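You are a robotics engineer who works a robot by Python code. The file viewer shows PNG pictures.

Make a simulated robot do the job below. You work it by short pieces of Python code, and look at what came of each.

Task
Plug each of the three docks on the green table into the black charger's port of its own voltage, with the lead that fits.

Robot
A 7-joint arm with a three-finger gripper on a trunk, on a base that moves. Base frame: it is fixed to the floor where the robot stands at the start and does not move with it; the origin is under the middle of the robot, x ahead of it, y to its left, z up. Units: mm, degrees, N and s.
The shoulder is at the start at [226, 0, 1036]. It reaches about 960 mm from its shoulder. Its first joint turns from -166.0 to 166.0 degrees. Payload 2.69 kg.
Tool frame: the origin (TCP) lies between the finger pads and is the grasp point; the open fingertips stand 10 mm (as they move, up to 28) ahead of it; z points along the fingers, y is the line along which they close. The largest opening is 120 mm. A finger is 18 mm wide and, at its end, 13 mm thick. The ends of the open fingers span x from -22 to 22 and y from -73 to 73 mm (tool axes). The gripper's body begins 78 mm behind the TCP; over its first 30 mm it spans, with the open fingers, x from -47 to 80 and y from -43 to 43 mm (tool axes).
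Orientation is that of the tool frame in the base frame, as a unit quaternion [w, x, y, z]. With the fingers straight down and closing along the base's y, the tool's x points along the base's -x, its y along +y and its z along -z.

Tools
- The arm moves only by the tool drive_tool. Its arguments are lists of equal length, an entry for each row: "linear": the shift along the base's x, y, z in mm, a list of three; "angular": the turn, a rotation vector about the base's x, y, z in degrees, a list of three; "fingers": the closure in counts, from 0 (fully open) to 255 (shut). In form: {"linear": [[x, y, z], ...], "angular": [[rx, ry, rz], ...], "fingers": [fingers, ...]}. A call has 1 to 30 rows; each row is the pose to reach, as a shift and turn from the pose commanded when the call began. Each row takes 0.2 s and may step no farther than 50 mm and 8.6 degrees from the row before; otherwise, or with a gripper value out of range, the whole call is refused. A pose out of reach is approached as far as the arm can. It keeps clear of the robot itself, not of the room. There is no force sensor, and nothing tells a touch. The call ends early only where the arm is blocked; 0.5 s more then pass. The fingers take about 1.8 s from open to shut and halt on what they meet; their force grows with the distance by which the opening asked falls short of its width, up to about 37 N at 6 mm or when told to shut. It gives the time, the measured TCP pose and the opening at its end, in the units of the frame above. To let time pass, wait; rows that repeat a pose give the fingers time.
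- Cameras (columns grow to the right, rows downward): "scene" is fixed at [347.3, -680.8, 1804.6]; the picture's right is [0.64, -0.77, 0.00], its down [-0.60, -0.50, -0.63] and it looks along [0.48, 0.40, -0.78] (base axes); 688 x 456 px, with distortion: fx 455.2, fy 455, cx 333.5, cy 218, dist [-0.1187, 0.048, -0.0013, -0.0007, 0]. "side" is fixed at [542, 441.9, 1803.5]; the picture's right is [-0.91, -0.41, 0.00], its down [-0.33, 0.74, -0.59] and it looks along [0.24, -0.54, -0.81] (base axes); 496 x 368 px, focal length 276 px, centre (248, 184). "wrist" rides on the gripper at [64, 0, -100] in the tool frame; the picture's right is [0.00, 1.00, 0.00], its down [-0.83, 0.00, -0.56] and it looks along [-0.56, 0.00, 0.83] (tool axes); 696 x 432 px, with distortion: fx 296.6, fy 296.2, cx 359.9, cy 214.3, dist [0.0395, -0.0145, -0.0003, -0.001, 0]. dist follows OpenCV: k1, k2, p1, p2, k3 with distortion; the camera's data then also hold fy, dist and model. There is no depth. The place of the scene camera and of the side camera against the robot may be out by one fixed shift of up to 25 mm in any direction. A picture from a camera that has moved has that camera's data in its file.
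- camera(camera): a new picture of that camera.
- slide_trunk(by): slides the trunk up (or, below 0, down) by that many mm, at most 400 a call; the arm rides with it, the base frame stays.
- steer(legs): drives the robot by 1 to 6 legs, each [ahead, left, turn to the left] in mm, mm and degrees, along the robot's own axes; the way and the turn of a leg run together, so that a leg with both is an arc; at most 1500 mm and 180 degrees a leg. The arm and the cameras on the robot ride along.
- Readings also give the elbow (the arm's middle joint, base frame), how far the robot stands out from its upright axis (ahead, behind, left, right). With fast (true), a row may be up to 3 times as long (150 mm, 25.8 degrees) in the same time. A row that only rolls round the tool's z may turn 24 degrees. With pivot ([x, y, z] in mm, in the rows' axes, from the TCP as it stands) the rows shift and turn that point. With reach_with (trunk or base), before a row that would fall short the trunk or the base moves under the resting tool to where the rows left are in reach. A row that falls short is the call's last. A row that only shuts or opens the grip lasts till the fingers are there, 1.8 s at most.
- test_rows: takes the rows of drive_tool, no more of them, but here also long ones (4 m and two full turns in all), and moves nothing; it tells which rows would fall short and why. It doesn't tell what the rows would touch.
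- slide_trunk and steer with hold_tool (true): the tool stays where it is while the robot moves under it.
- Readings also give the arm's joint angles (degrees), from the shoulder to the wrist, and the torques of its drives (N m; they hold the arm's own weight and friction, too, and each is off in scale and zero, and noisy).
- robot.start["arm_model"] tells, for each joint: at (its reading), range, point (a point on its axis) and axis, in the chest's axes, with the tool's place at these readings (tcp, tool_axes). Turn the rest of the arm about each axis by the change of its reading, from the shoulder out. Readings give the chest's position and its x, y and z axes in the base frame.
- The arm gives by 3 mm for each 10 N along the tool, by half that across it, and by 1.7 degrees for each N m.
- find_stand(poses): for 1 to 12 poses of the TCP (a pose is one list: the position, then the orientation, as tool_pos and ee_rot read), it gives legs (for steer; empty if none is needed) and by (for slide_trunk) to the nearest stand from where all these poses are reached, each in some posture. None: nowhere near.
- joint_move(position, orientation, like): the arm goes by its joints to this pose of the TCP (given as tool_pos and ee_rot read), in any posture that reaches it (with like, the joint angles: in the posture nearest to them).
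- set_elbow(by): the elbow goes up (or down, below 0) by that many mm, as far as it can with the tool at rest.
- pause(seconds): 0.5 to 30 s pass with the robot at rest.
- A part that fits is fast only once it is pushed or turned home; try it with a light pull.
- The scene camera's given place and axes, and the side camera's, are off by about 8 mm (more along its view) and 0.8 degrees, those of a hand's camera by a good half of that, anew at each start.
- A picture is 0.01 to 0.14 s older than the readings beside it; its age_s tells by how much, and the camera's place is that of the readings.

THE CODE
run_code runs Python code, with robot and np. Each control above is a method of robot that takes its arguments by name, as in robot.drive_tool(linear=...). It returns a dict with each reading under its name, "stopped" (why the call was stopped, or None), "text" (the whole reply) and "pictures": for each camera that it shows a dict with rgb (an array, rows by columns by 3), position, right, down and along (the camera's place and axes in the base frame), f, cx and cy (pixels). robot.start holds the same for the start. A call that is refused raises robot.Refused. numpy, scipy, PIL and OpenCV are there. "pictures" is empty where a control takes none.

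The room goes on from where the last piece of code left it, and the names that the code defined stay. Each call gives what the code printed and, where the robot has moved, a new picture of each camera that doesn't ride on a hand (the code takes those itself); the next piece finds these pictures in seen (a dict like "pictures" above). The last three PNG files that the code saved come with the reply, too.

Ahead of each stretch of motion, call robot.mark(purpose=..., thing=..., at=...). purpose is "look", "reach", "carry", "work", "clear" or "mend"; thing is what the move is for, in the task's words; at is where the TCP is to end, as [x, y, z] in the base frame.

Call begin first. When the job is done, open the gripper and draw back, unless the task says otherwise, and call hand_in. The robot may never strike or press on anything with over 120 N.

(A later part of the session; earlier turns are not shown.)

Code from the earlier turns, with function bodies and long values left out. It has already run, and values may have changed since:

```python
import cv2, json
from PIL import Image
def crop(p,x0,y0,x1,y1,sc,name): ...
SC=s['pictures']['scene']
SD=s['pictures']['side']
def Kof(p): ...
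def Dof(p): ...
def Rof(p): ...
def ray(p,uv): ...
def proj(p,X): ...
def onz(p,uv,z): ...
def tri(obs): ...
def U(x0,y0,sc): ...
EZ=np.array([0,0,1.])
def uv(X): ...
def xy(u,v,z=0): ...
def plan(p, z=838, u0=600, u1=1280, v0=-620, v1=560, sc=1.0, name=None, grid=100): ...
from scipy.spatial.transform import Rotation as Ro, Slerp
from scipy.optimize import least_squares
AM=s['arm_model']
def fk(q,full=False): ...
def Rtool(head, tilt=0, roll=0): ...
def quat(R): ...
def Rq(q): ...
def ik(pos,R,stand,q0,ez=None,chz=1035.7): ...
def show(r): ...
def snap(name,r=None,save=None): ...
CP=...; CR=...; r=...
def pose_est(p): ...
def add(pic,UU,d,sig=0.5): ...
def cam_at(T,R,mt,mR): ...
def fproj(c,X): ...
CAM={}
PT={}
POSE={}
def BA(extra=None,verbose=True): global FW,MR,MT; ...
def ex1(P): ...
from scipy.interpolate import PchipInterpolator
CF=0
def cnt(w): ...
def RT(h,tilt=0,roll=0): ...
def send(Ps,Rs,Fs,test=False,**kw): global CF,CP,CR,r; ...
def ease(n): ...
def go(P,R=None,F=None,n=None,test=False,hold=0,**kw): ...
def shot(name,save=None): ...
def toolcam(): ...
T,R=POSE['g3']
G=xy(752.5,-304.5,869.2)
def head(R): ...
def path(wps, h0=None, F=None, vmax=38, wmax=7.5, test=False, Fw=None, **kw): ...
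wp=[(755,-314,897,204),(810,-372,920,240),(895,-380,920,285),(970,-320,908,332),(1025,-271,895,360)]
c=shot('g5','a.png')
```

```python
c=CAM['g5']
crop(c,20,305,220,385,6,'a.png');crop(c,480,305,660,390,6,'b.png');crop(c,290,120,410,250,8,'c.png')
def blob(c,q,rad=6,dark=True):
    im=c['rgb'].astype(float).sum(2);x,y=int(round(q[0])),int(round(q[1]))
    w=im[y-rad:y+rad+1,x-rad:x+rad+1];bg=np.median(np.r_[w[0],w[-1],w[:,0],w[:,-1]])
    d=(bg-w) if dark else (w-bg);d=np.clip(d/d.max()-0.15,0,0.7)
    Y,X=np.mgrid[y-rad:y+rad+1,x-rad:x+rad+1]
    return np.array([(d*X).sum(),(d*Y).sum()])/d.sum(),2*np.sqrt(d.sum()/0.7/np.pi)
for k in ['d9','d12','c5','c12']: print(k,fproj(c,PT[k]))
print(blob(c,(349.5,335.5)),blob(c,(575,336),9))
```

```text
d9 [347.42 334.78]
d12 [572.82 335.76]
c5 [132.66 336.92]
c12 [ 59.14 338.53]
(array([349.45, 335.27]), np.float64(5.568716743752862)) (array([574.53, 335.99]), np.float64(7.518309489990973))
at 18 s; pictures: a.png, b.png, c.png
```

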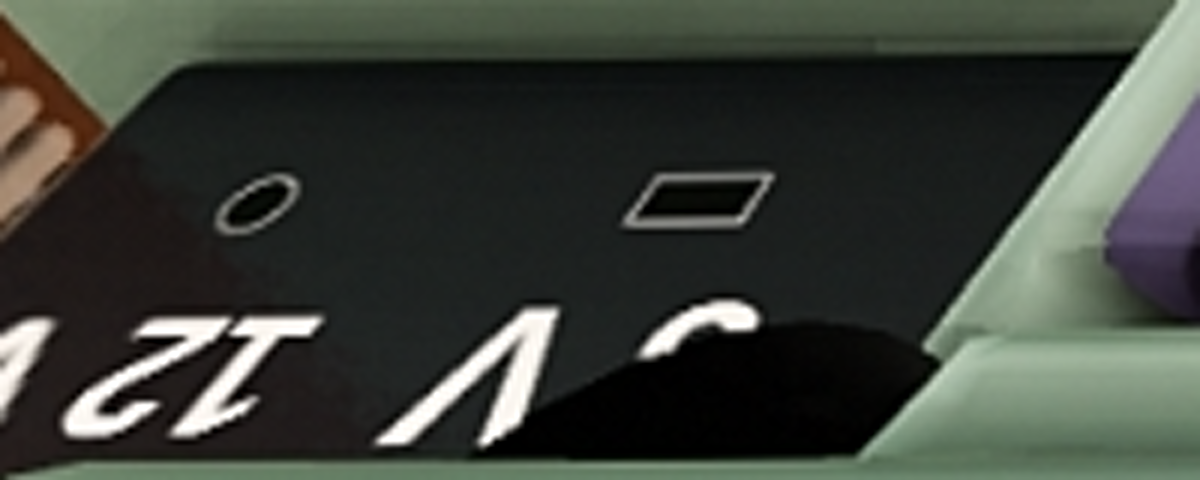

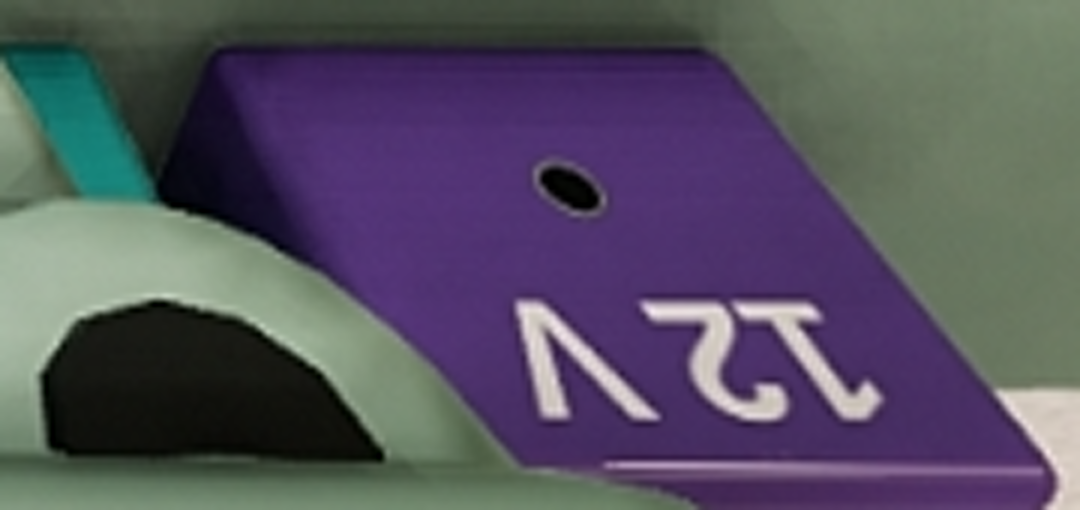

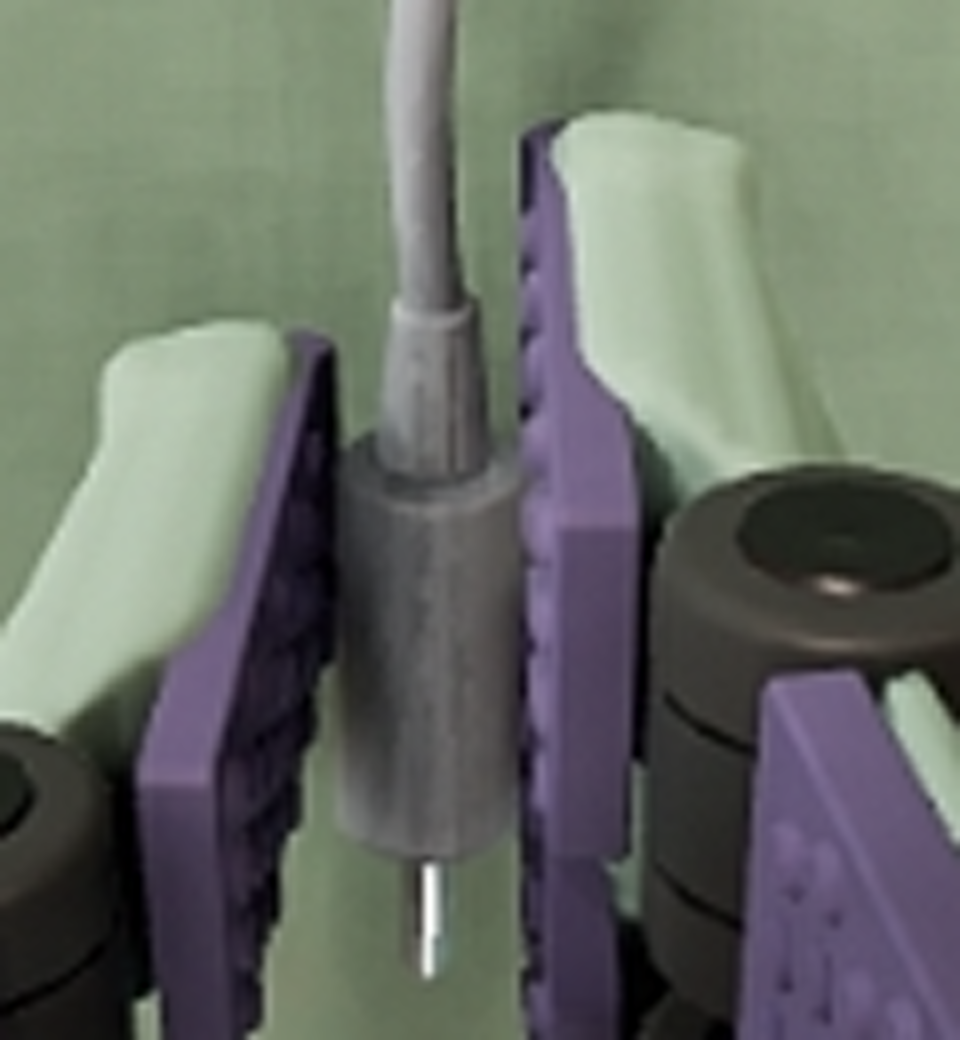

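```python
I1=U(0,0,1)
add('g5',I1,{'d9':(349.45,335.27),'d12':(574.53,335.99)},0.25)
add('g5',U(20,305,6),{'c12':(258,204),'c5':(699,200)},0.3)
def ex1(P):
    z=np.array([P[k][2] for k in ['Atip','Afront','Arear','Arel','Btip','Bfront','Brear','Brel','rn','rf']])
    zz=np.array([P[k][2] for k in ['d12','d5','d9']]);zc=np.array([P[k][2] for k in ['c12','c5','c9']])
    return np.r_[(z-z.mean())/0.5,(zz-zz.mean())/0.5,(zc-zc.mean())/0.3]
BA(ex1)
def edge(c,x,y0,rad=4):
    im=c['rgb'].astype(float);col=im[int(y0)-rad:int(y0)+rad+1,x-2:x+3].mean(1)
    g=np.linalg.norm(np.diff(col,axis=0),axis=1);g=np.clip(g-0.3*g.max(),0,None)
    return np.array([x,int(y0)-rad+0.5+(g*np.arange(len(g))).sum()/g.sum()])
ZT=PT['Brear'][2]-6;print('table',ZT)
c=CAM['g5']
for x in [60,100,150,200,315,345,375,525,560,590]:
    q=edge(c,x,314);print(q,uv(onz(c,q,ZT)))
f=U(410,170,6);e=U(175,65,7);g=U(400,120,5)
for n,o in {'blue':(f(527,220),e(347,155)),'pink top':(f(568,180),e(316,130)),'floss tip':(g(411,170),e(232,80)),'floss neck':(g(392,272),e(232,178)),'bristle mid':(g(238,190),e(160,255)),'brush top':(g(280,85),e(125,168))}.items():
    X,rr=tri([(CAM['SC'],o[0]),(CAM['SD'],o[1])]);print(n,uv(X),rr)
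crop(seen['scene'],400,160,540,310,7,'a.png');crop(seen['side'],180,55,300,150,8,'b.png')
```

```text
mount [  67.41    6.46 -105.29] [-0.02 -0.55  0.49  0.67  0.19] sd [0.56 0.43 1.26 0.12 0.13 0.1  0.46 0.99] cost 14.564564531856892
finger res [[0.9, -0.2], [-0.5, 0.1], [0.0, -0.1], [-0.2, 0.5], [0.4, 0.3], [-0.1, -0.1]]
Afront [ 712.2  -277.43  846.73] [0.54 0.53 1.42] [('w1', [0.6, -0.0]), ('g1', [0.1, 0.2]), ('SC', [0.2, -0.4])]
Arear [ 736.04 -268.3   846.53] [0.45 0.41 1.41] [('w1', [-0.4, -0.2]), ('g1', [0.1, -0.3]), ('SC', [-0.1, 0.3]), ('g2', [-0.1, 0.1])]
Arel [ 745.54 -264.68  846.64] [0.43 0.4  1.41] [('w1', [-0.0, -0.1]), ('g1', [0.0, 0.1]), ('g2', [0.0, -0.1])]
Atip [ 704.21 -280.21  846.57] [0.56 0.53 1.41] [('w1', [0.0, 0.4]), ('g1', [-0.1, 0.1]), ('SC', [0.1, 0.5]), ('SD', [0.0, 0.1])]
Bfront [ 730.9  -312.89  846.61] [0.55 0.4  1.43] [('g1', [-0.1, 0.0]), ('SC', [0.2, -0.7]), ('g2', [-0.0, 0.5]), ('g3', [0.1, -0.4])]
Brear [ 754.44 -303.78  846.52] [0.45 0.39 1.42] [('w1', [-0.7, -0.2]), ('g1', [-0.0, -0.6]), ('SC', [-0.4, 0.8]), ('g2', [0.0, 0.2]), ('g3', [-0.0, -0.1])]
Brel [ 763.86 -299.98  846.5 ] [0.42 0.38 1.42] [('w1', [0.2, 0.1]), ('g1', [-0.1, -0.1]), ('g2', [0.1, -0.4]), ('g3', [-0.0, 0.4])]
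Btip [ 718.92 -317.5   846.72] [0.59 0.41 1.42] [('g1', [0.5, 0.3]), ('SC', [-0.1, -0.2]), ('SD', [0.1, 0.2]), ('g2', [-0.2, -0.1]), ('g3', [0.0, -0.0])]
c12 [1164.35 -481.58  863.12] [1.27 1.83 1.77] [('w1', [0.2, 0.0]), ('SC', [-0.2, 0.1]), ('g5', [-0.0, 0.0])]
c5 [1163.41 -427.95  863.19] [1.33 1.55 1.78] [('SC', [0.2, -0.2]), ('g5', [0.0, -0.0])]
c9 [1162.05 -374.09  863.16] [2.12 1.67 1.8 ] [('SC', [0.0, 0.0])]
d12 [1157.1   -99.03  863.14] [1.06 0.93 1.62] [('w1', [0.0, 0.0]), ('SD', [0.1, -0.0]), ('SC', [-0.1, 0.0]), ('g5', [-0.0, 0.0])]
d5 [1158.42 -183.66  863.1 ] [1.4  1.16 1.68] [('w1', [-0.1, -0.0]), ('SD', [-0.0, 0.3]), ('SC', [-0.0, -0.2])]
d9 [1160.29 -268.58  863.17] [1.15 0.75 1.63] [('w1', [0.0, 0.0]), ('SD', [-0.1, -0.4]), ('SC', [-0.0, 0.0]), ('g5', [-0.0, -0.0])]
rf [963.61 157.8  846.62] [1.35 0.97 1.43] [('w1', [0.0, -0.1]), ('w0', [0.1, 0.0]), ('SC', [0.1, 0.1]), ('SD', [0.0, -0.2])]
rn [925.31 146.76 846.53] [1.21 0.92 1.43] [('w1', [-0.0, -0.2]), ('w0', [-0.0, 0.2]), ('SC', [0.1, -0.1]), ('SD', [-0.0, 0.1])]
wf [803.76 471.43 847.53] [2.72 1.5  2.54] [('w0', [0.0, 0.2]), ('SC', [0.1, 0.2]), ('SD', [0.1, 0.2])]
wn [765.67 482.5  845.12] [2.72 1.56 2.64] [('w0', [-0.0, -0.1]), ('SC', [-0.1, -0.1]), ('SD', [-0.1, -0.1])]
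SC [-0.74 15.65 -2.98  0.09 -0.27  0.61]
SD [-2.77 10.53 -1.38  0.51 -0.03 -0.1 ]
g1 [ 0.32 -0.32 -0.02 -0.02 -0.02  0.01]
g2 [-0.11  0.27  0.23  0.01  0.01 -0.01]
g3 [-0.05  0.1  -0.27  0.   -0.01  0.  ]
g5 [-0.13 -0.13  0.01 -0.01  0.   -0.02]
w0 [ 0.1   0.02  0.15 -0.01 -0.04  0.01]
w1 [-0.11  0.03 -0.1   0.01  0.03  0.03]
table 840.5202125750358
[ 60.   314.42] [1165.76 -502.47  840.52]
[100.  314.5] [1165.76 -471.16  840.52]
[150.   313.14] [1164.06 -431.2   840.52]
[200.   313.34] [1164.37 -391.58  840.52]
[315.   313.06] [1163.75 -297.78  840.52]
[345.  313.4] [1163.93 -272.91  840.52]
[375.   313.14] [1163.27 -247.96  840.52]
[525.   312.97] [1160.23 -124.4   840.52]
[560.   313.59] [1160.21  -95.83  840.52]
[590.   313.42] [1159.32  -71.81  840.52]
blue [1187.86 -269.03 1023.02] [array([-0.1,  0.1]), array([-0., -0.])]
pink top [1211.75 -268.21 1031.12] [array([ 0.4, -0.5]), array([0.2, 0.3])]
floss tip [1196.89 -183.21 1118.72] [array([ 0.2, -0.3]), array([0.1, 0.2])]
floss neck [1209.77 -183.3  1045.34] [array([-0.,  0.]), array([-0., -0.])]
bristle mid [1193.23  -99.03 1044.96] [array([ 0.2, -0.3]), array([0.1, 0.2])]
brush top [1208.1   -97.04 1102.25] [array([ 0.1, -0.1]), array([0. , 0.1])]
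at 18 s; pictures: a.png, b.png
```

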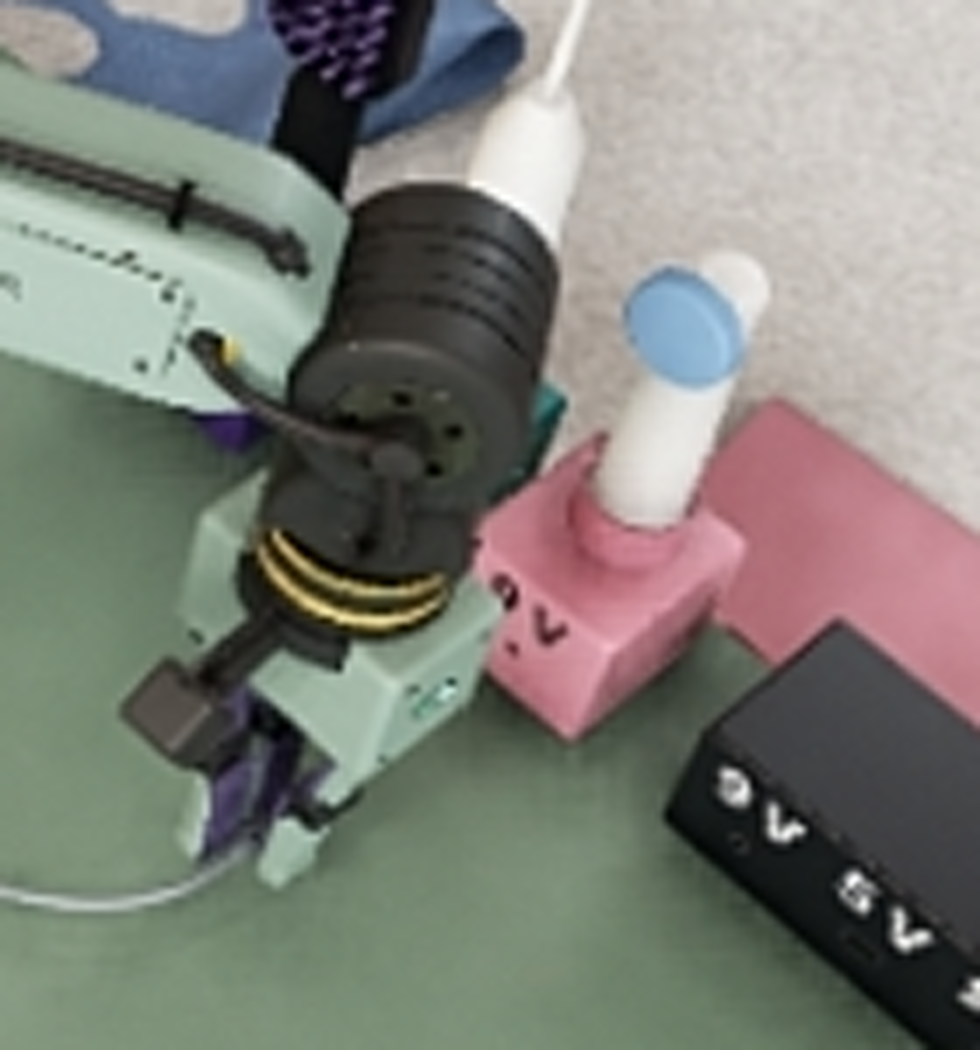

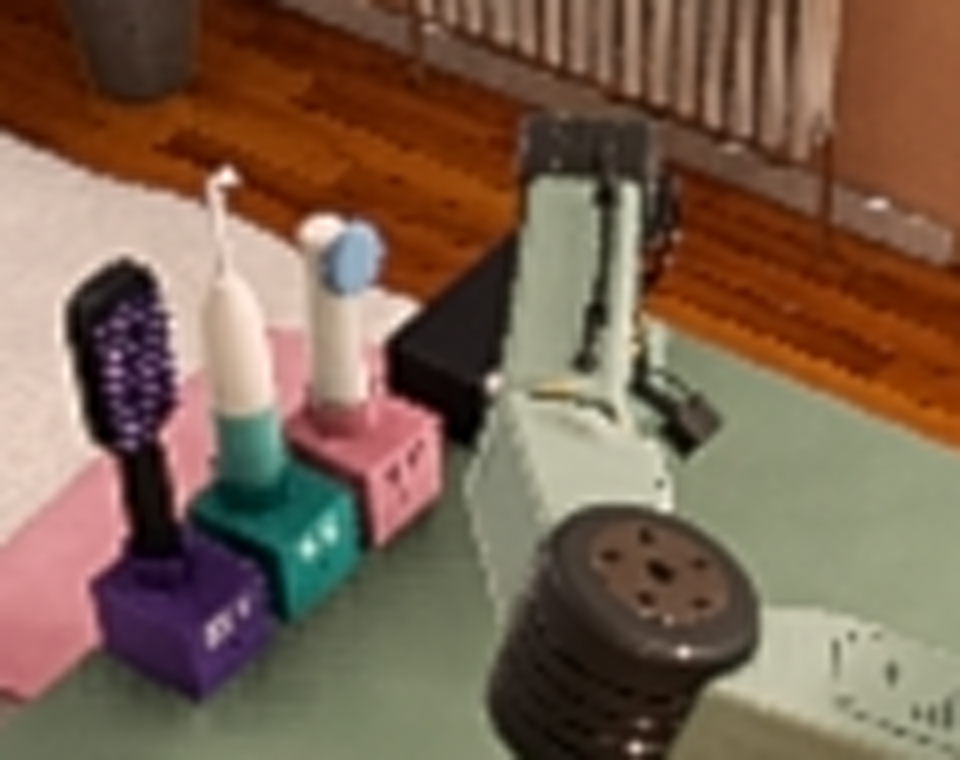

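```python
def overlay(c,img,segs,x0,y0,x1,y1,sc,name,cols=None):
    im=cv2.resize(img[y0:y1,x0:x1],None,fx=sc,fy=sc,interpolation=cv2.INTER_CUBIC).copy()
    for i,sg in enumerate(segs):
        q=np.array([(fproj(c,X)-[x0,y0]+.5)*sc-.5 for X in sg])
        col=(255,255,0) if cols is None else cols[i]
        if len(q)==1: cv2.drawMarker(im,tuple(np.round(q[0]).astype(int).tolist()),col,cv2.MARKER_CROSS,12,1)
        else: cv2.polylines(im,[np.round(q*16).astype(np.int32)],False,col,1,cv2.LINE_AA,4)
    Image.fromarray(im).save(name)
def boxsegs(T,R):
    return [[T+R@np.array([x,y,z]) for x,y in [(-47,-43),(-47,43),(47,43),(47,-43),(-47,-43)]] for z in (-78,-108,-138)]+[[T+R@np.array([0,0,28]),T+R@np.array([0,0,-235])]]
T,R=POSE['g5'];overlay(CAM['SC'],seen['scene']['rgb'],boxsegs(T,R),410,190,500,295,9,'a.png')
T,R=POSE['w0'];overlay(CAM['SC'],SC['rgb'],boxsegs(T,R),0,80,120,225,7,'b.png')
overlay(CAM['SD'],SD['rgb'],boxsegs(T,R),290,205,370,315,9,'c.png')
ct=toolcam();UU=U(290,120,8)
T,R=POSE['g3'];print([R.T@(PT[k]-T) for k in ['Brear','Bfront','Btip']])
for n,q in [('rel',(434,313)),('rear',(433,476)),('front',(429,824)),('tip',(427,975))]:
    print(n,onz(ct,UU(*q),23.1))
```

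```text
[array([ 2.26, -0.22, 23.19]), array([-22.99,  -0.25,  23.1 ]), array([-35.82,  -0.29,  22.99])]
rel [12.49  0.48 23.1 ]
rear [ 2.01  0.29 23.1 ]
front [-23.72  -0.29  23.1 ]
tip [-36.55  -0.59  23.1 ]
at 18 s; pictures: a.png, b.png, c.png
```

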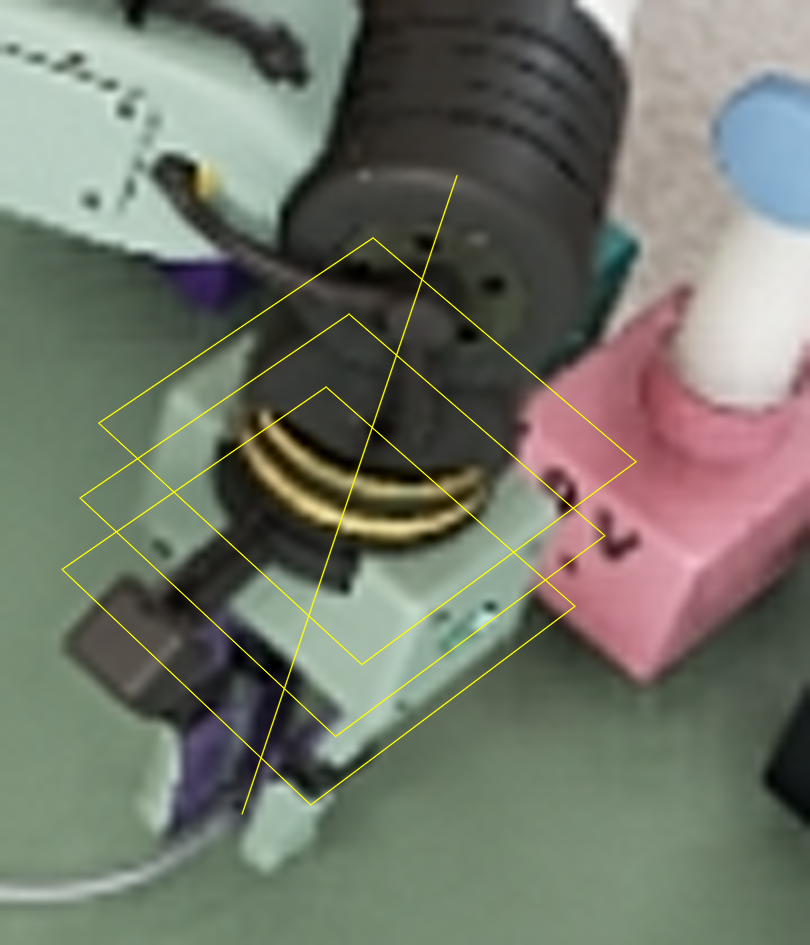

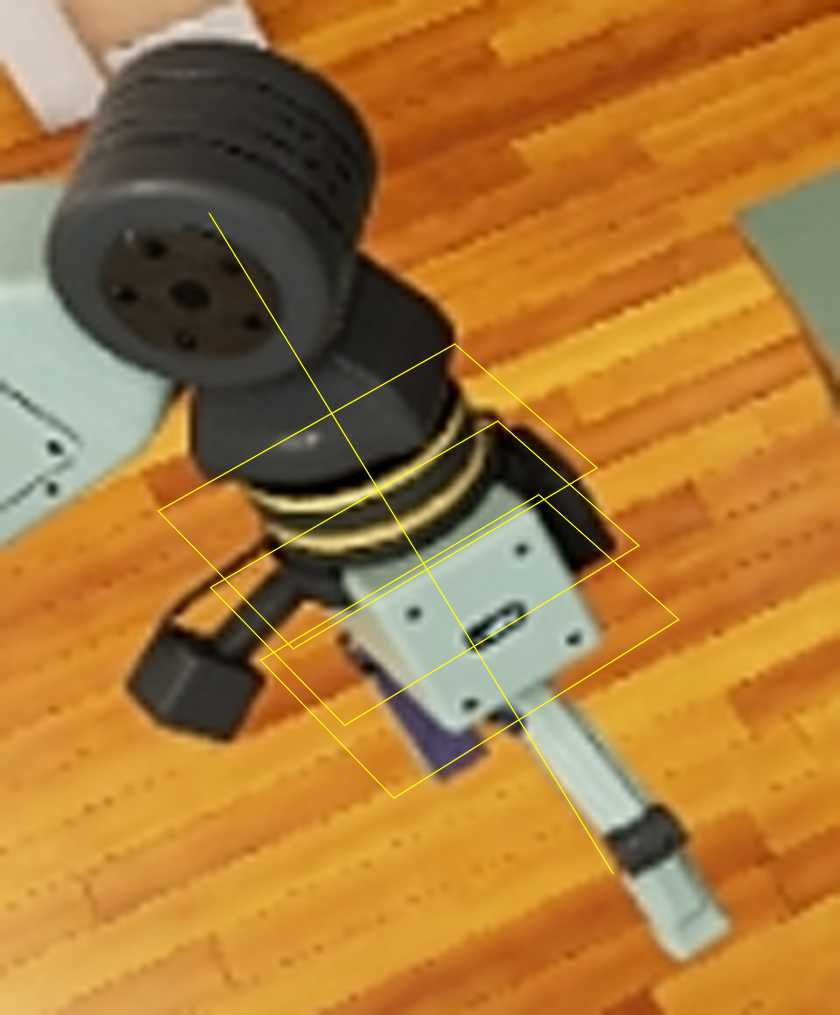

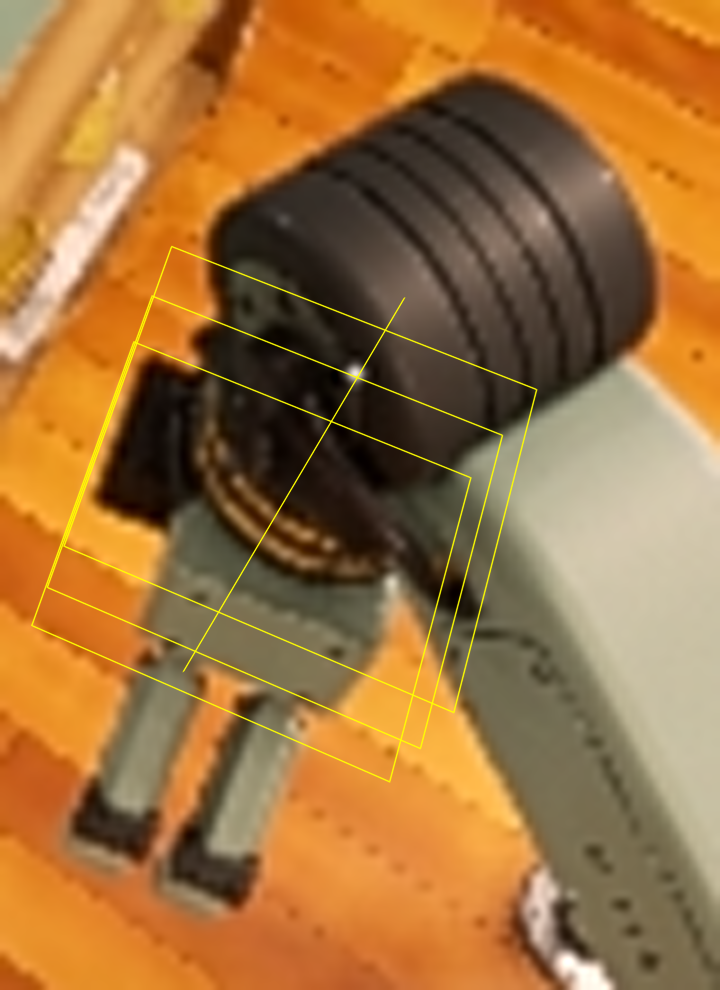

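```python
AX=RT(1.0)@np.array([-1,0,0.]);LAT=np.cross(EZ,AX)
tip=np.array([-36.55,-0.59,23.1]);Rin=RT(2.3,1.0)
port=xy(1160.8,-268.6,862.9)
def tipto(port,d,R,lat=0,dz=0): return port+AX*d+LAT*lat+EZ*dz-R@tip
robot.mark(purpose='carry',thing='grey lead, thin plug, to the 9 V dock',at=tipto(port,-8,Rin).tolist())
go(tipto(port,-8,Rin),Rin,n=5)
c=shot('g6','a.png');crop(c,300,170,400,300,8,'b.png')
print(fproj(c,PT['d9']),blob(c,fproj(c,PT['d9']),6))
```

```text
None | t 19.4 uvz [1117.73 -269.78  885.7 ] pos [1034.6, -501.7, 885.7] open 12.3 q [-24.4, 104.6, 97.2, 71.0, -105.2, -87.6, -47.6] base [239.8, -206.8, -12.3]
  head(table) 2.09 z axis [0.0181, 0.0004, -0.9998]
[343.6  250.83] (array([343.1 , 250.41]), np.float64(6.279760043865814))
at 19 s; pictures: scene, side, a.png, b.png
```

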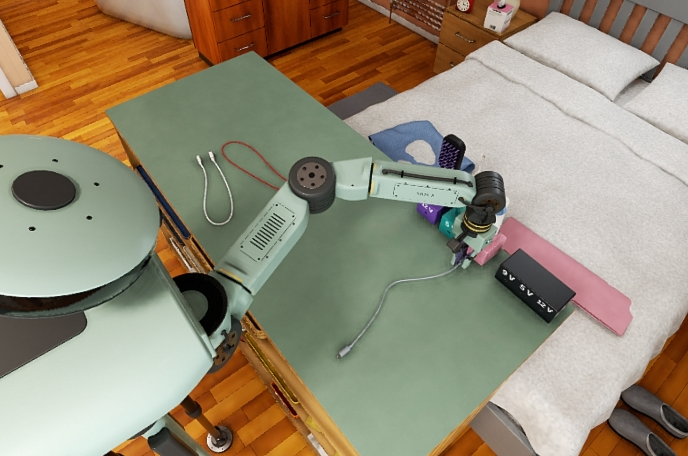

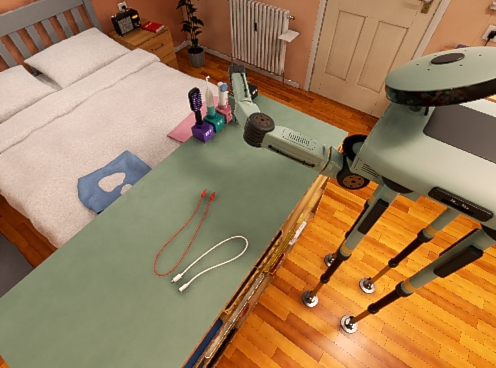

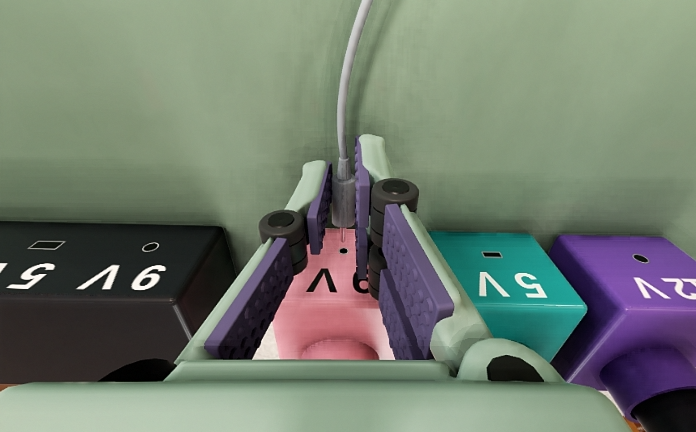

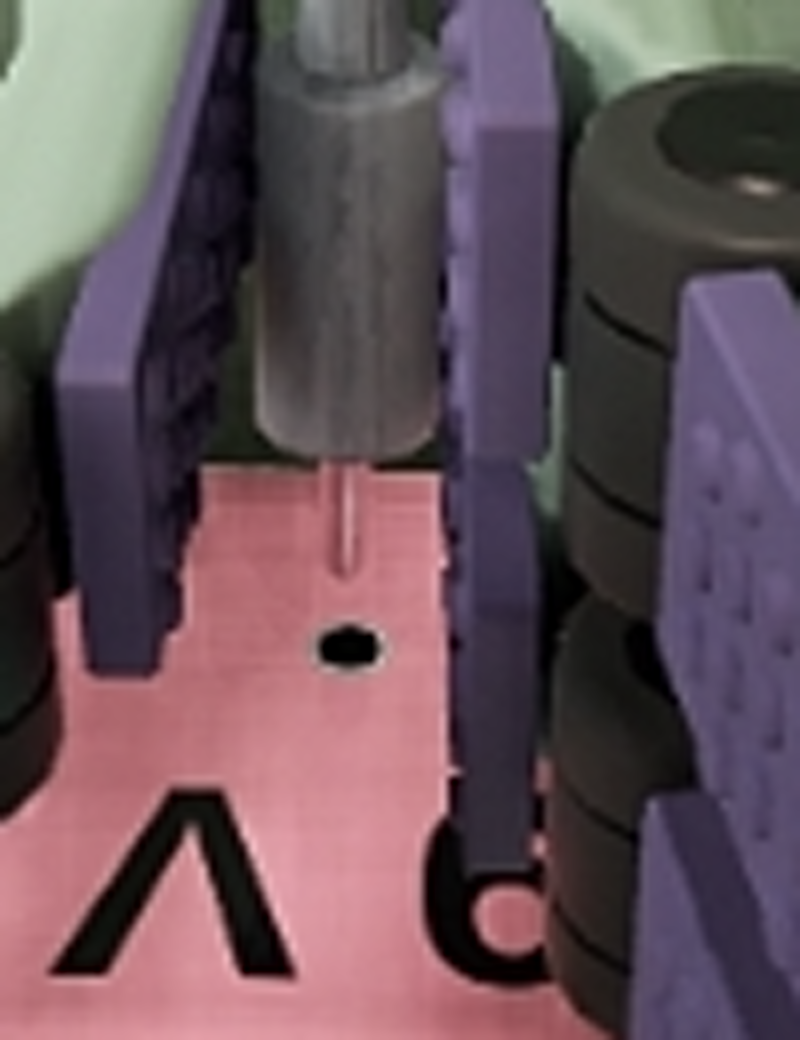

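```python
c=CAM['g6']
crop(c,10,215,200,300,6,'a.png');crop(c,450,220,690,310,5,'b.png')
print(blob(c,(640,258),11))
```

```text
(array([640.32, 258.08]), np.float64(8.430462914361827))
at 19 s; pictures: a.png, b.png
```

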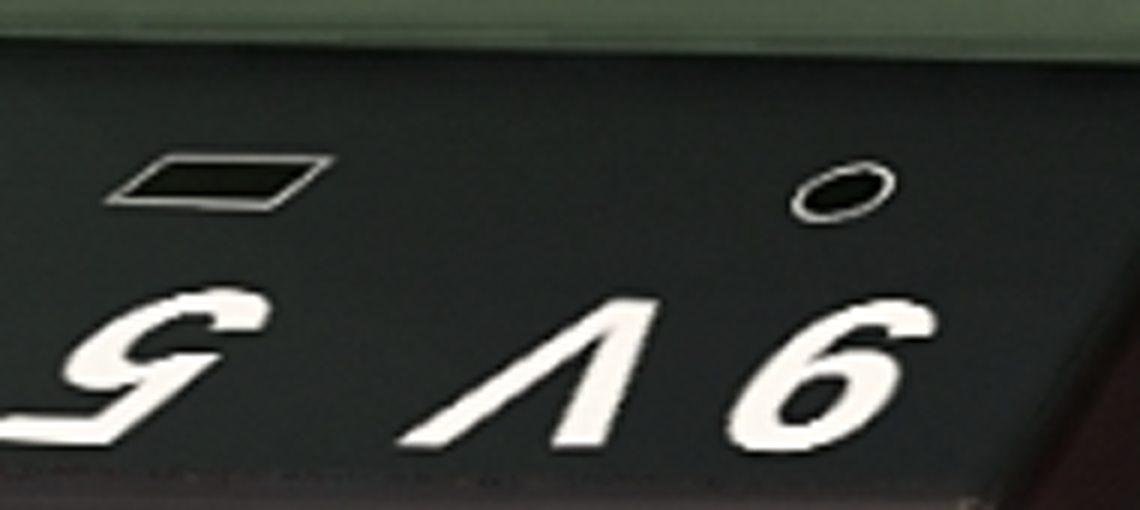

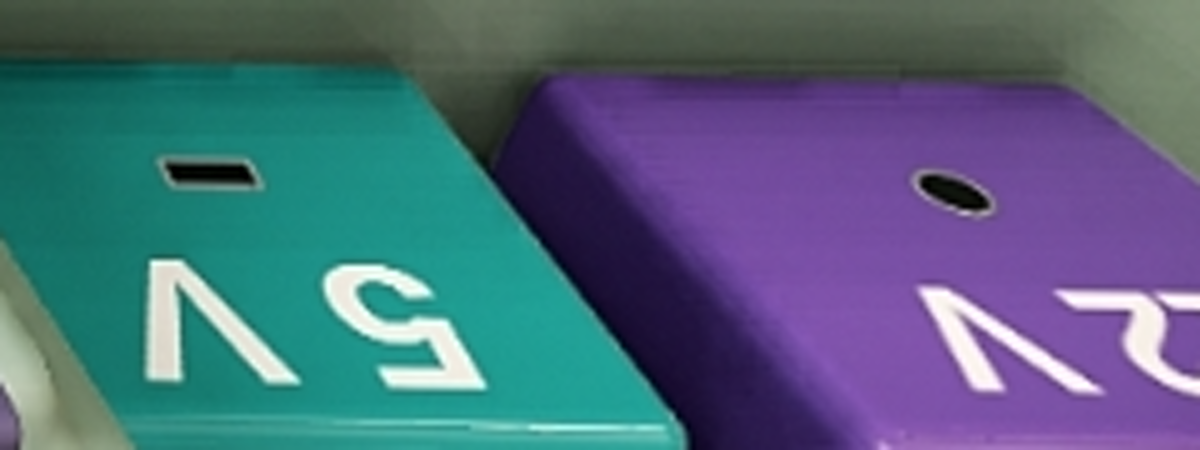

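```python
add('g6',I1,{'d9':(343.1,250.41),'d12':(640.32,258.08)},0.25)
add('g6',U(10,215,6),{'c9':(843,193),'c5':(221,182)},0.3)
add('g6',U(450,220,5),{'d5':(210,173)},0.3)
def ex1(P):
    z=np.array([P[k][2] for k in ['Atip','Afront','Arear','Arel','Btip','Bfront','Brear','Brel','rn','rf']])
    zz=np.array([P[k][2] for k in ['d12','d5','d9']]);zc=np.array([P[k][2] for k in ['c12','c5','c9']])
    return np.r_[(z-z.mean())/0.5,(zz-zz.mean())/0.3,(zc-zc.mean())/0.3,(P['c12']+P['c9']-2*P['c5'])/0.3]
BA(ex1,verbose=False)
for k in ['d12','d5','d9','c9','c5','c12','Brear']: print(k,uv(PT[k]))
ZT=PT['Brear'][2]-6
c=CAM['g6']
for x,y in [(20,221),(80,223),(140,224),(200,225),(331,228),(352,228),(450,232),(480,232),(520,233),(570,235),(610,236),(650,237)]:
    q=edge(c,x,y);print(q,uv(onz(c,q,ZT)))
ct=toolcam();T,R=POSE['g3'];zt=(R.T@(PT['Btip']-T))[2]-0.2
tip=onz(ct,U(300,170,8)(346,577),zt);print('tip',tip)
T,R=POSE['g6'];print('tip world',uv(T+R@tip),'port-tip (ax,lat,z)',np.array([AX,LAT,EZ])@(PT['d9']-T-R@tip),'pose-cmd',uv(T-CP))
```

```text
mount [  67.34    6.51 -105.13] [-0.02 -0.53  0.46  0.6   0.2 ] sd [0.5  0.4  1.22 0.11 0.11 0.1  0.43 0.99] cost 15.175628043993186
d12 [1156.98  -99.38  863.  ]
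d5 [1158.65 -184.    862.99]
d9 [1160.16 -268.76  863.06]
c9 [1162.53 -374.53  862.9 ]
c5 [1163.65 -428.37  862.91]
c12 [1164.71 -482.19  862.84]
Brear [ 754.38 -303.82  846.41]
[ 20.   220.69] [1165.63 -462.68  840.41]
[ 80.   222.38] [1165.13 -428.28  840.41]
[140.   223.27] [1164.04 -393.35  840.41]
[200.   224.96] [1163.56 -357.93  840.41]
[331.  227.5] [1161.51 -277.29  840.41]
[352.  228.5] [1161.64 -264.03  840.41]
[450.   231.87] [1161.13 -201.48  840.41]
[480.   232.92] [1160.99 -182.24  840.41]
[520.   232.81] [1159.56 -157.06  840.41]
[570.   233.91] [1158.78 -125.43  840.41]
[610.   236.05] [1159.16  -99.64  840.41]
[650.   236.06] [1157.85  -74.66  840.41]
tip [-36.54  -0.66  22.92]
tip world [1153.44 -269.06  863.38] port-tip (ax,lat,z) [ 6.73  0.18 -0.32] pose-cmd [ 0.63 -0.19  0.27]
at 19 s; pictures: none, as the robot has not moved
```

```python
def rel(d,lat=0,dz=0): return CP+AX*d+LAT*lat+EZ*dz
robot.mark(purpose='work',thing='grey lead, thin plug into the 9 V dock',at=rel(19.6,0.2,-0.3).tolist())
P0=CP.copy()
send([rel(2.5,0.2,-0.3),rel(5.5,0.2,-0.3),rel(8.5,0.2,-0.3),rel(11,0.2,-0.3)],[CR]*4,[255]*4)
c=shot('g7');crop(c,300,170,400,300,8,'b.png');print(uv(CP),r['joint torques'])
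def chk(c,keys):
    T=None
    for k in keys: print(k,'pred',fproj(c,PT[k]))
chk(c,['d12','d5','c9'])
```

```text
None | t 20.4 uvz [1124.37 -270.69  885.3 ] pos [1040.9, -504.0, 885.3] open 12.3 q [-22.9, 104.0, 97.3, 68.0, -105.0, -88.3, -46.1] base [239.7, -206.8, -12.3]
  head(table) 2.09 z axis [0.0161, 0.0006, -0.9999]
[1126.85 -269.24  885.06] [-1.06, 31.05, -10.57, -2.83, 0.88, 0.92, 0.13]
d12 pred [651.61 246.57]
d5 pred [497.88 242.53]
c9 pred [144.88 234.34]
at 20 s; pictures: scene, side, b.png
```

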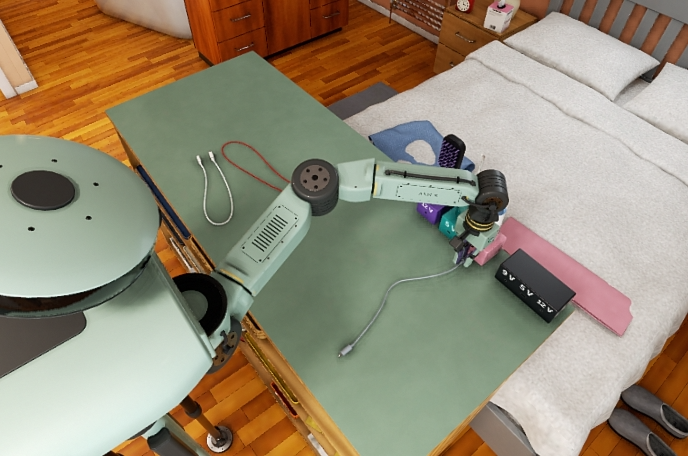

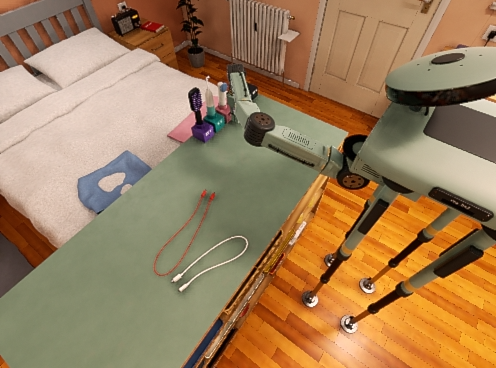

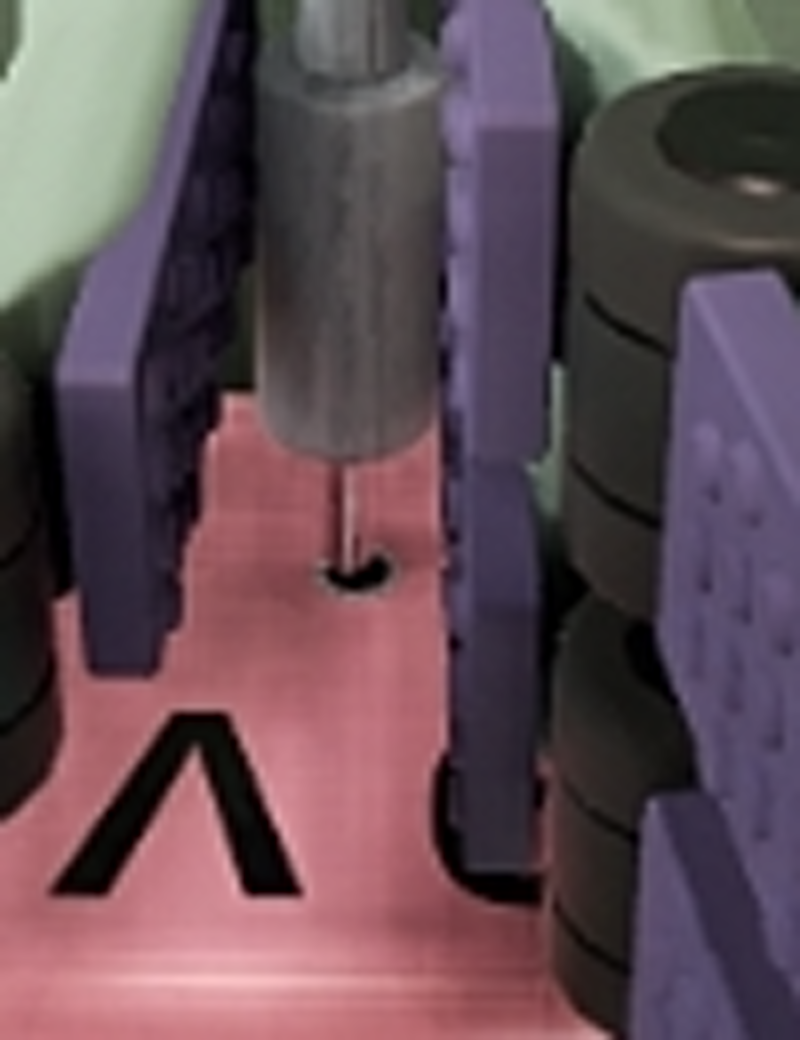

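```python
def track(c0,c1,X,rad=12,srch=6):
    # match the patch round landmark X (on the dock/charger face plane) from c0 into c1, warping by that plane
    g=np.arange(-rad,rad+.01,0.25);A_,B_=np.meshgrid(g,g)
    def patch(c,dl=0,dz=0):
        Xs=X+(A_[...,None]+dl)*LAT+(B_[...,None]+dz)*EZ
        q=proj(c,Xs.reshape(-1,3)).reshape(A_.shape+(2,)).astype(np.float32)
        im=cv2.remap(c['rgb'].astype(np.float32).mean(2),q[...,0],q[...,1],cv2.INTER_CUBIC);return (im-im.mean())/im.std()
    a=patch(c0);best=min(((np.mean((patch(c1,x,y)-a)**2),x,y) for x in np.arange(-3,3.1,1.) for y in np.arange(-6,6.1,1.5)))
    o=least_squares(lambda x:(patch(c1,*x)-a).ravel(),[best[1]+.01,best[2]+.01],diff_step=None,x_scale=1,jac=lambda x:np.c_[(patch(c1,x[0]+.1,x[1])-patch(c1,x[0]-.1,x[1])).ravel()/.2,(patch(c1,x[0],x[1]+.1)-patch(c1,x[0],x[1]-.1)).ravel()/.2])
    return fproj(c1,X+o.x[0]*LAT+o.x[1]*EZ),2*o.cost/a.size
def localize(name,ref,keys,extra=[]):
    c=CAM[name];T,R=POSE[name];ob=[]
    for k in keys:
        q,e=track(CAM[ref],c,PT[k],9);q=q
        if e<0.3: ob.append((k,PT[k],q))
        else: print('skip',k,e)
    ob+=extra
    def res(x):
        cc=cam_at(T+x[:3],Ro.from_rotvec(np.radians(x[3:])).as_matrix()@R,MT,MR)
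        return np.r_[np.concatenate([(fproj(cc,X)-q)/0.15 for k,X,q in ob]),x[:3]/2,x[3:]/0.1]
    o=least_squares(res,np.zeros(6));T=T+o.x[:3];R=Ro.from_rotvec(np.radians(o.x[3:])).as_matrix()@R
    cc=cam_at(T,R,MT,MR);cc['rgb']=c['rgb'];CAM[name]=cc;POSE[name]=(T,R)
    print('loc',name,uv(T),'head %.2f'%head(R),'res',np.round(o.fun[:-6]*.15,2).tolist())
    return T,R
def jac(q,pt):
    R=np.eye(3);t=np.zeros(3);J=[]
    T,A=fk(q);X=T+A@pt
    for i in range(7):
        ax=np.array(AM['axis'][i]);ax=ax/np.linalg.norm(ax);p_=np.array(AM['point'][i])
        J.append(np.cross(R@ax,X-(R@p_+t))/1000)
        Ri=Ro.from_rotvec(ax*np.radians(q[i]-AM['at'][i])).as_matrix();t=R@(p_-Ri@p_)+t;R=R@Ri
    return np.array(J)
T,R=localize('g7','g6',['d12','d5','c9','c5'])
print('port-tip',np.array([AX,LAT,EZ])@(PT['d9']-T-R@tip),'pose-cmd',uv(T-CP))
print('pred',(fproj(CAM['g7'],PT['d9'])-[300,170]+.5)*8-.5)
print(np.array2string(jac(r['joint angles'],tip),precision=3))
crop(CAM['g7'],325,220,362,255,26,'a.png');crop(CAM['g6'],325,222,362,257,26,'b.png')
```

```text
loc g7 [1123.87 -270.12  885.36] head 2.06 res [-0.01, 0.03, 0.02, -0.01, -0.01, -0.01, 0.0, -0.0]
port-tip [-0.59  0.65  0.04] pose-cmd [-2.99 -0.88  0.3 ]
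pred [355.49 570.97]
[[-0.12  -0.659 -0.   ]
 [ 0.16   0.068  0.56 ]
 [-0.037  0.315 -0.356]
 [-0.27  -0.266 -0.106]
 [ 0.179  0.184  0.029]
 [ 0.185 -0.18   0.027]
 [ 0.001 -0.037 -0.   ]]
at 20 s; pictures: a.png, b.png
```

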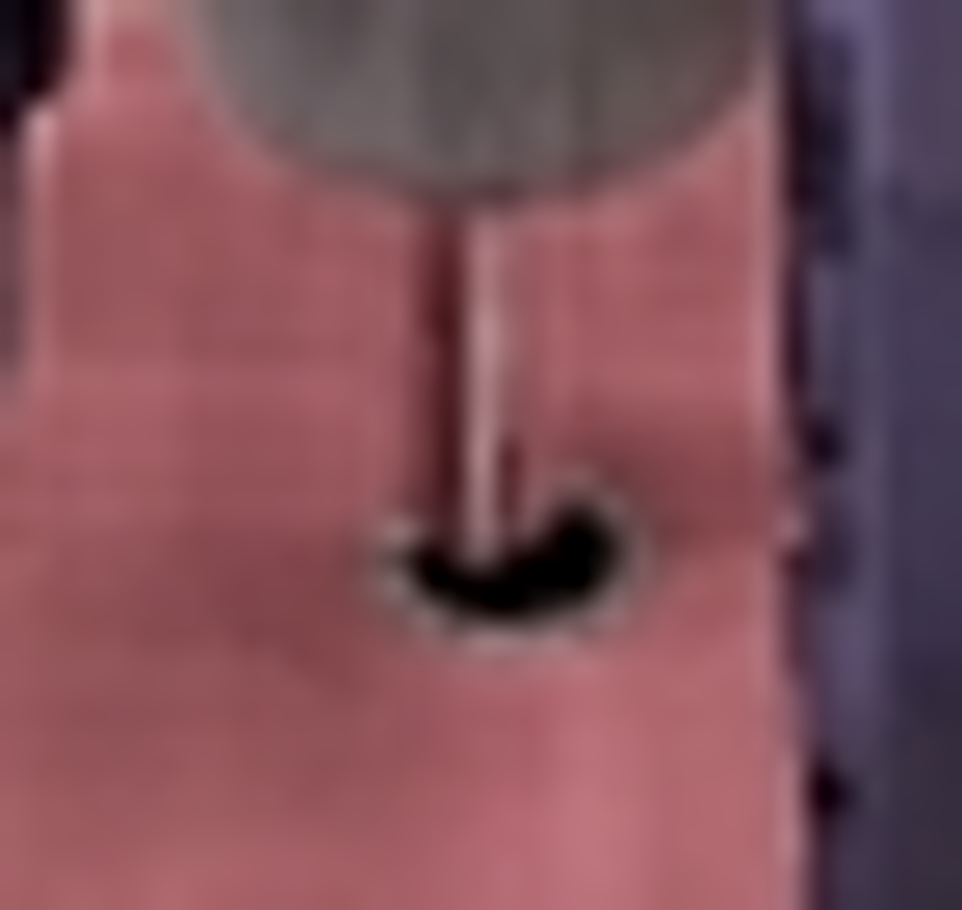

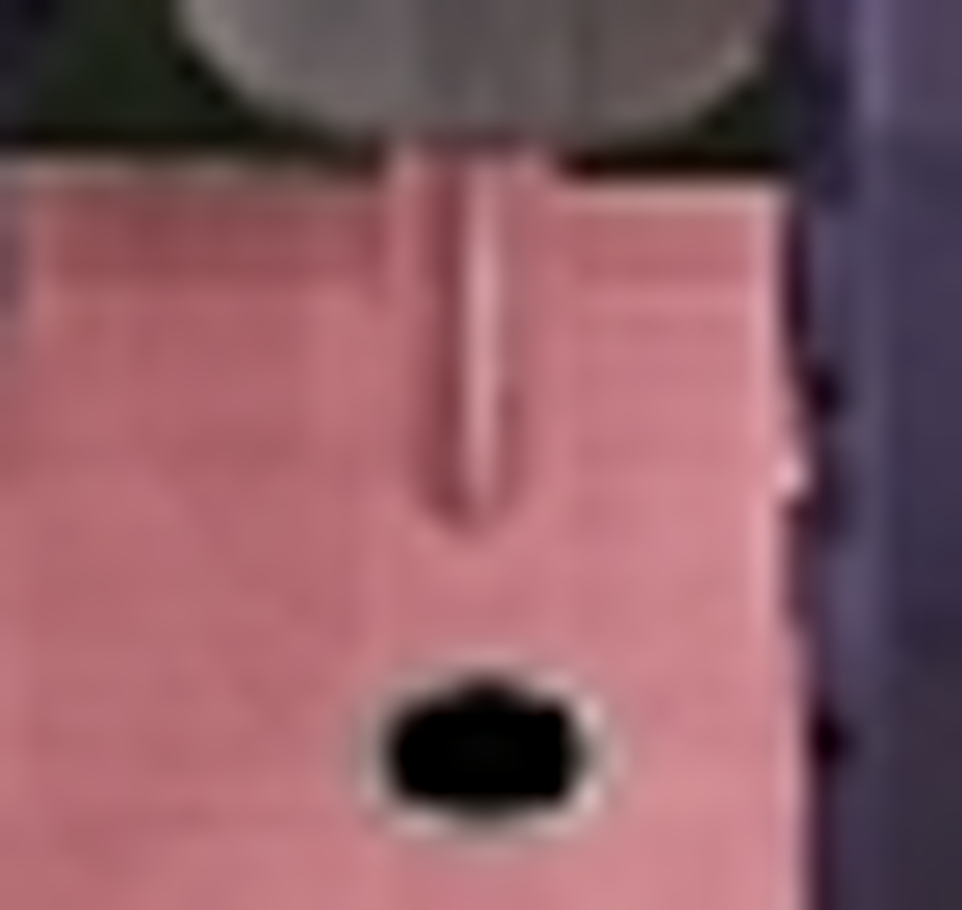

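```python
robot.mark(purpose='work',thing='grey lead, thin plug into the 9 V dock',at=rel(9,0.7,0).tolist())
send([rel(-1.5,0.5),rel(-1.5,0.8),rel(0,0.8)],[CR]*3,[255]*3)
def look(name,key,keys,ref='g6',save='b.png'):
    c=shot(name);T,R=localize(name,ref,keys)
    print('port-tip',np.array([AX,LAT,EZ])@(PT[key]-T-R@tip),'pose-cmd',uv(T-CP),'tq',r['joint torques'])
    crop(c,310,190,380,270,12,save);return c
c=look('g8','d9',['d12','d5','c9','c5'])
```

```text
None | t 21.0 uvz [1124.43 -270.47  885.2 ] pos [1041.0, -503.8, 885.2] open 12.3 q [-23.1, 104.5, 98.1, 68.3, -105.8, -87.6, -45.9] base [239.8, -206.9, -12.3]
  head(table) 2.09 z axis [0.0159, -0.0014, -0.9999]
loc g8 [1124.17 -269.82  885.6 ] head 2.04 res [0.0, 0.02, -0.01, -0.01, 0.04, -0.03, -0.03, 0.01]
port-tip [-0.91  0.39 -0.22] pose-cmd [-2.67 -1.38  0.54] tq [-1.6, 30.83, -9.54, -3.31, 1.25, 0.81, 0.04]
at 21 s; pictures: scene, side, b.png
```

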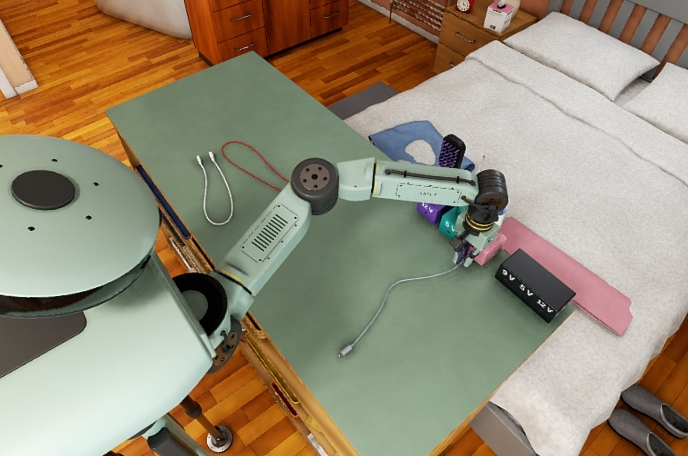

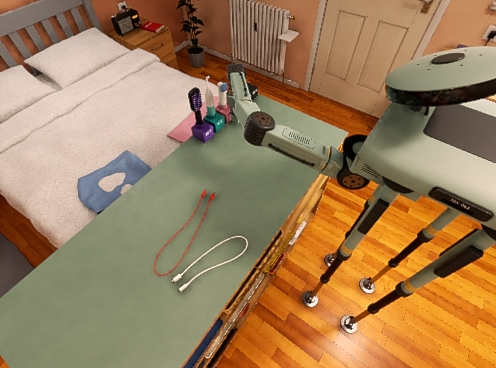

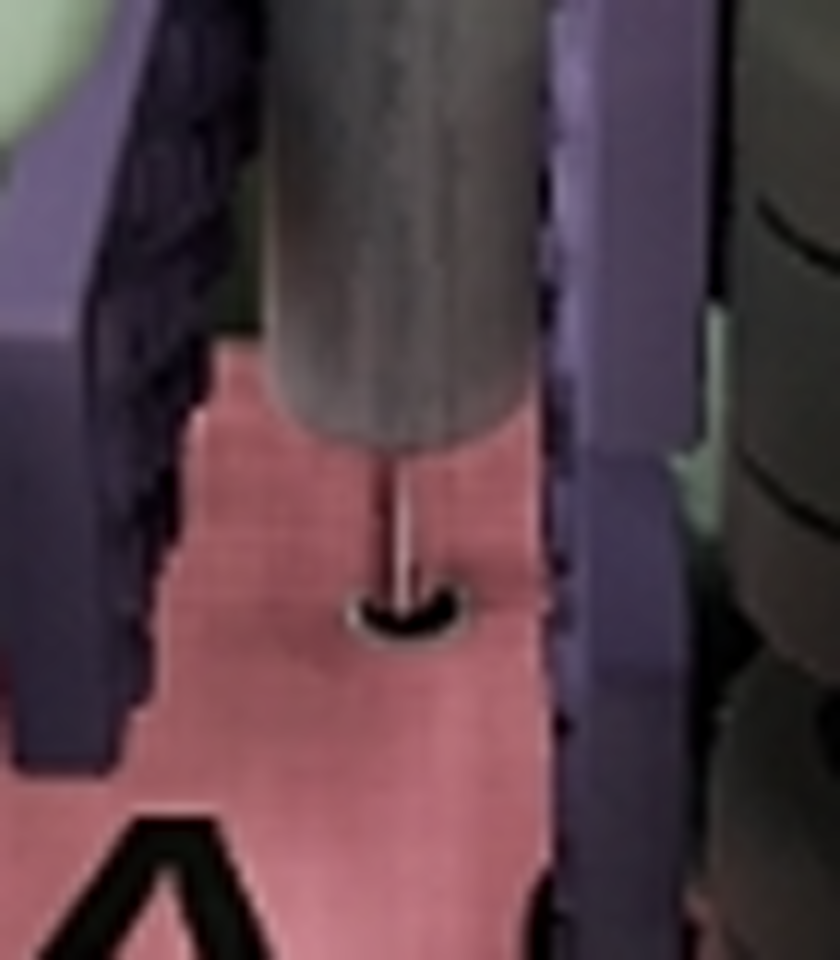

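```python
send([rel(-2.5,0.3,-0.2),rel(-2.5,0.6,-0.3),rel(-1,0.6,-0.3),rel(1,0.6,-0.3)],[CR]*4,[255]*4)
c=look('g9','d9',['d12','d5','c9','c5'])
```

```text
None | t 22.3 uvz [1127.28 -268.52  886.3 ] pos [1044.2, -502.5, 886.3] open 12.3 q [-22.9, 104.4, 97.9, 67.6, -105.6, -87.7, -45.4] base [239.8, -206.9, -12.3]
  head(table) 1.86 z axis [0.0157, -0.0034, -0.9999]
loc g9 [1126.67 -268.97  885.79] head 1.92 res [-0.0, 0.05, -0.01, -0.06, 0.05, 0.01, -0.04, -0.01]
port-tip [-3.45 -0.3  -0.45] pose-cmd [-1.16 -1.15  1.03] tq [-2.03, 30.88, -8.98, -3.52, 1.1, 0.07, 0.02]
at 22 s; pictures: scene, side, b.png
```

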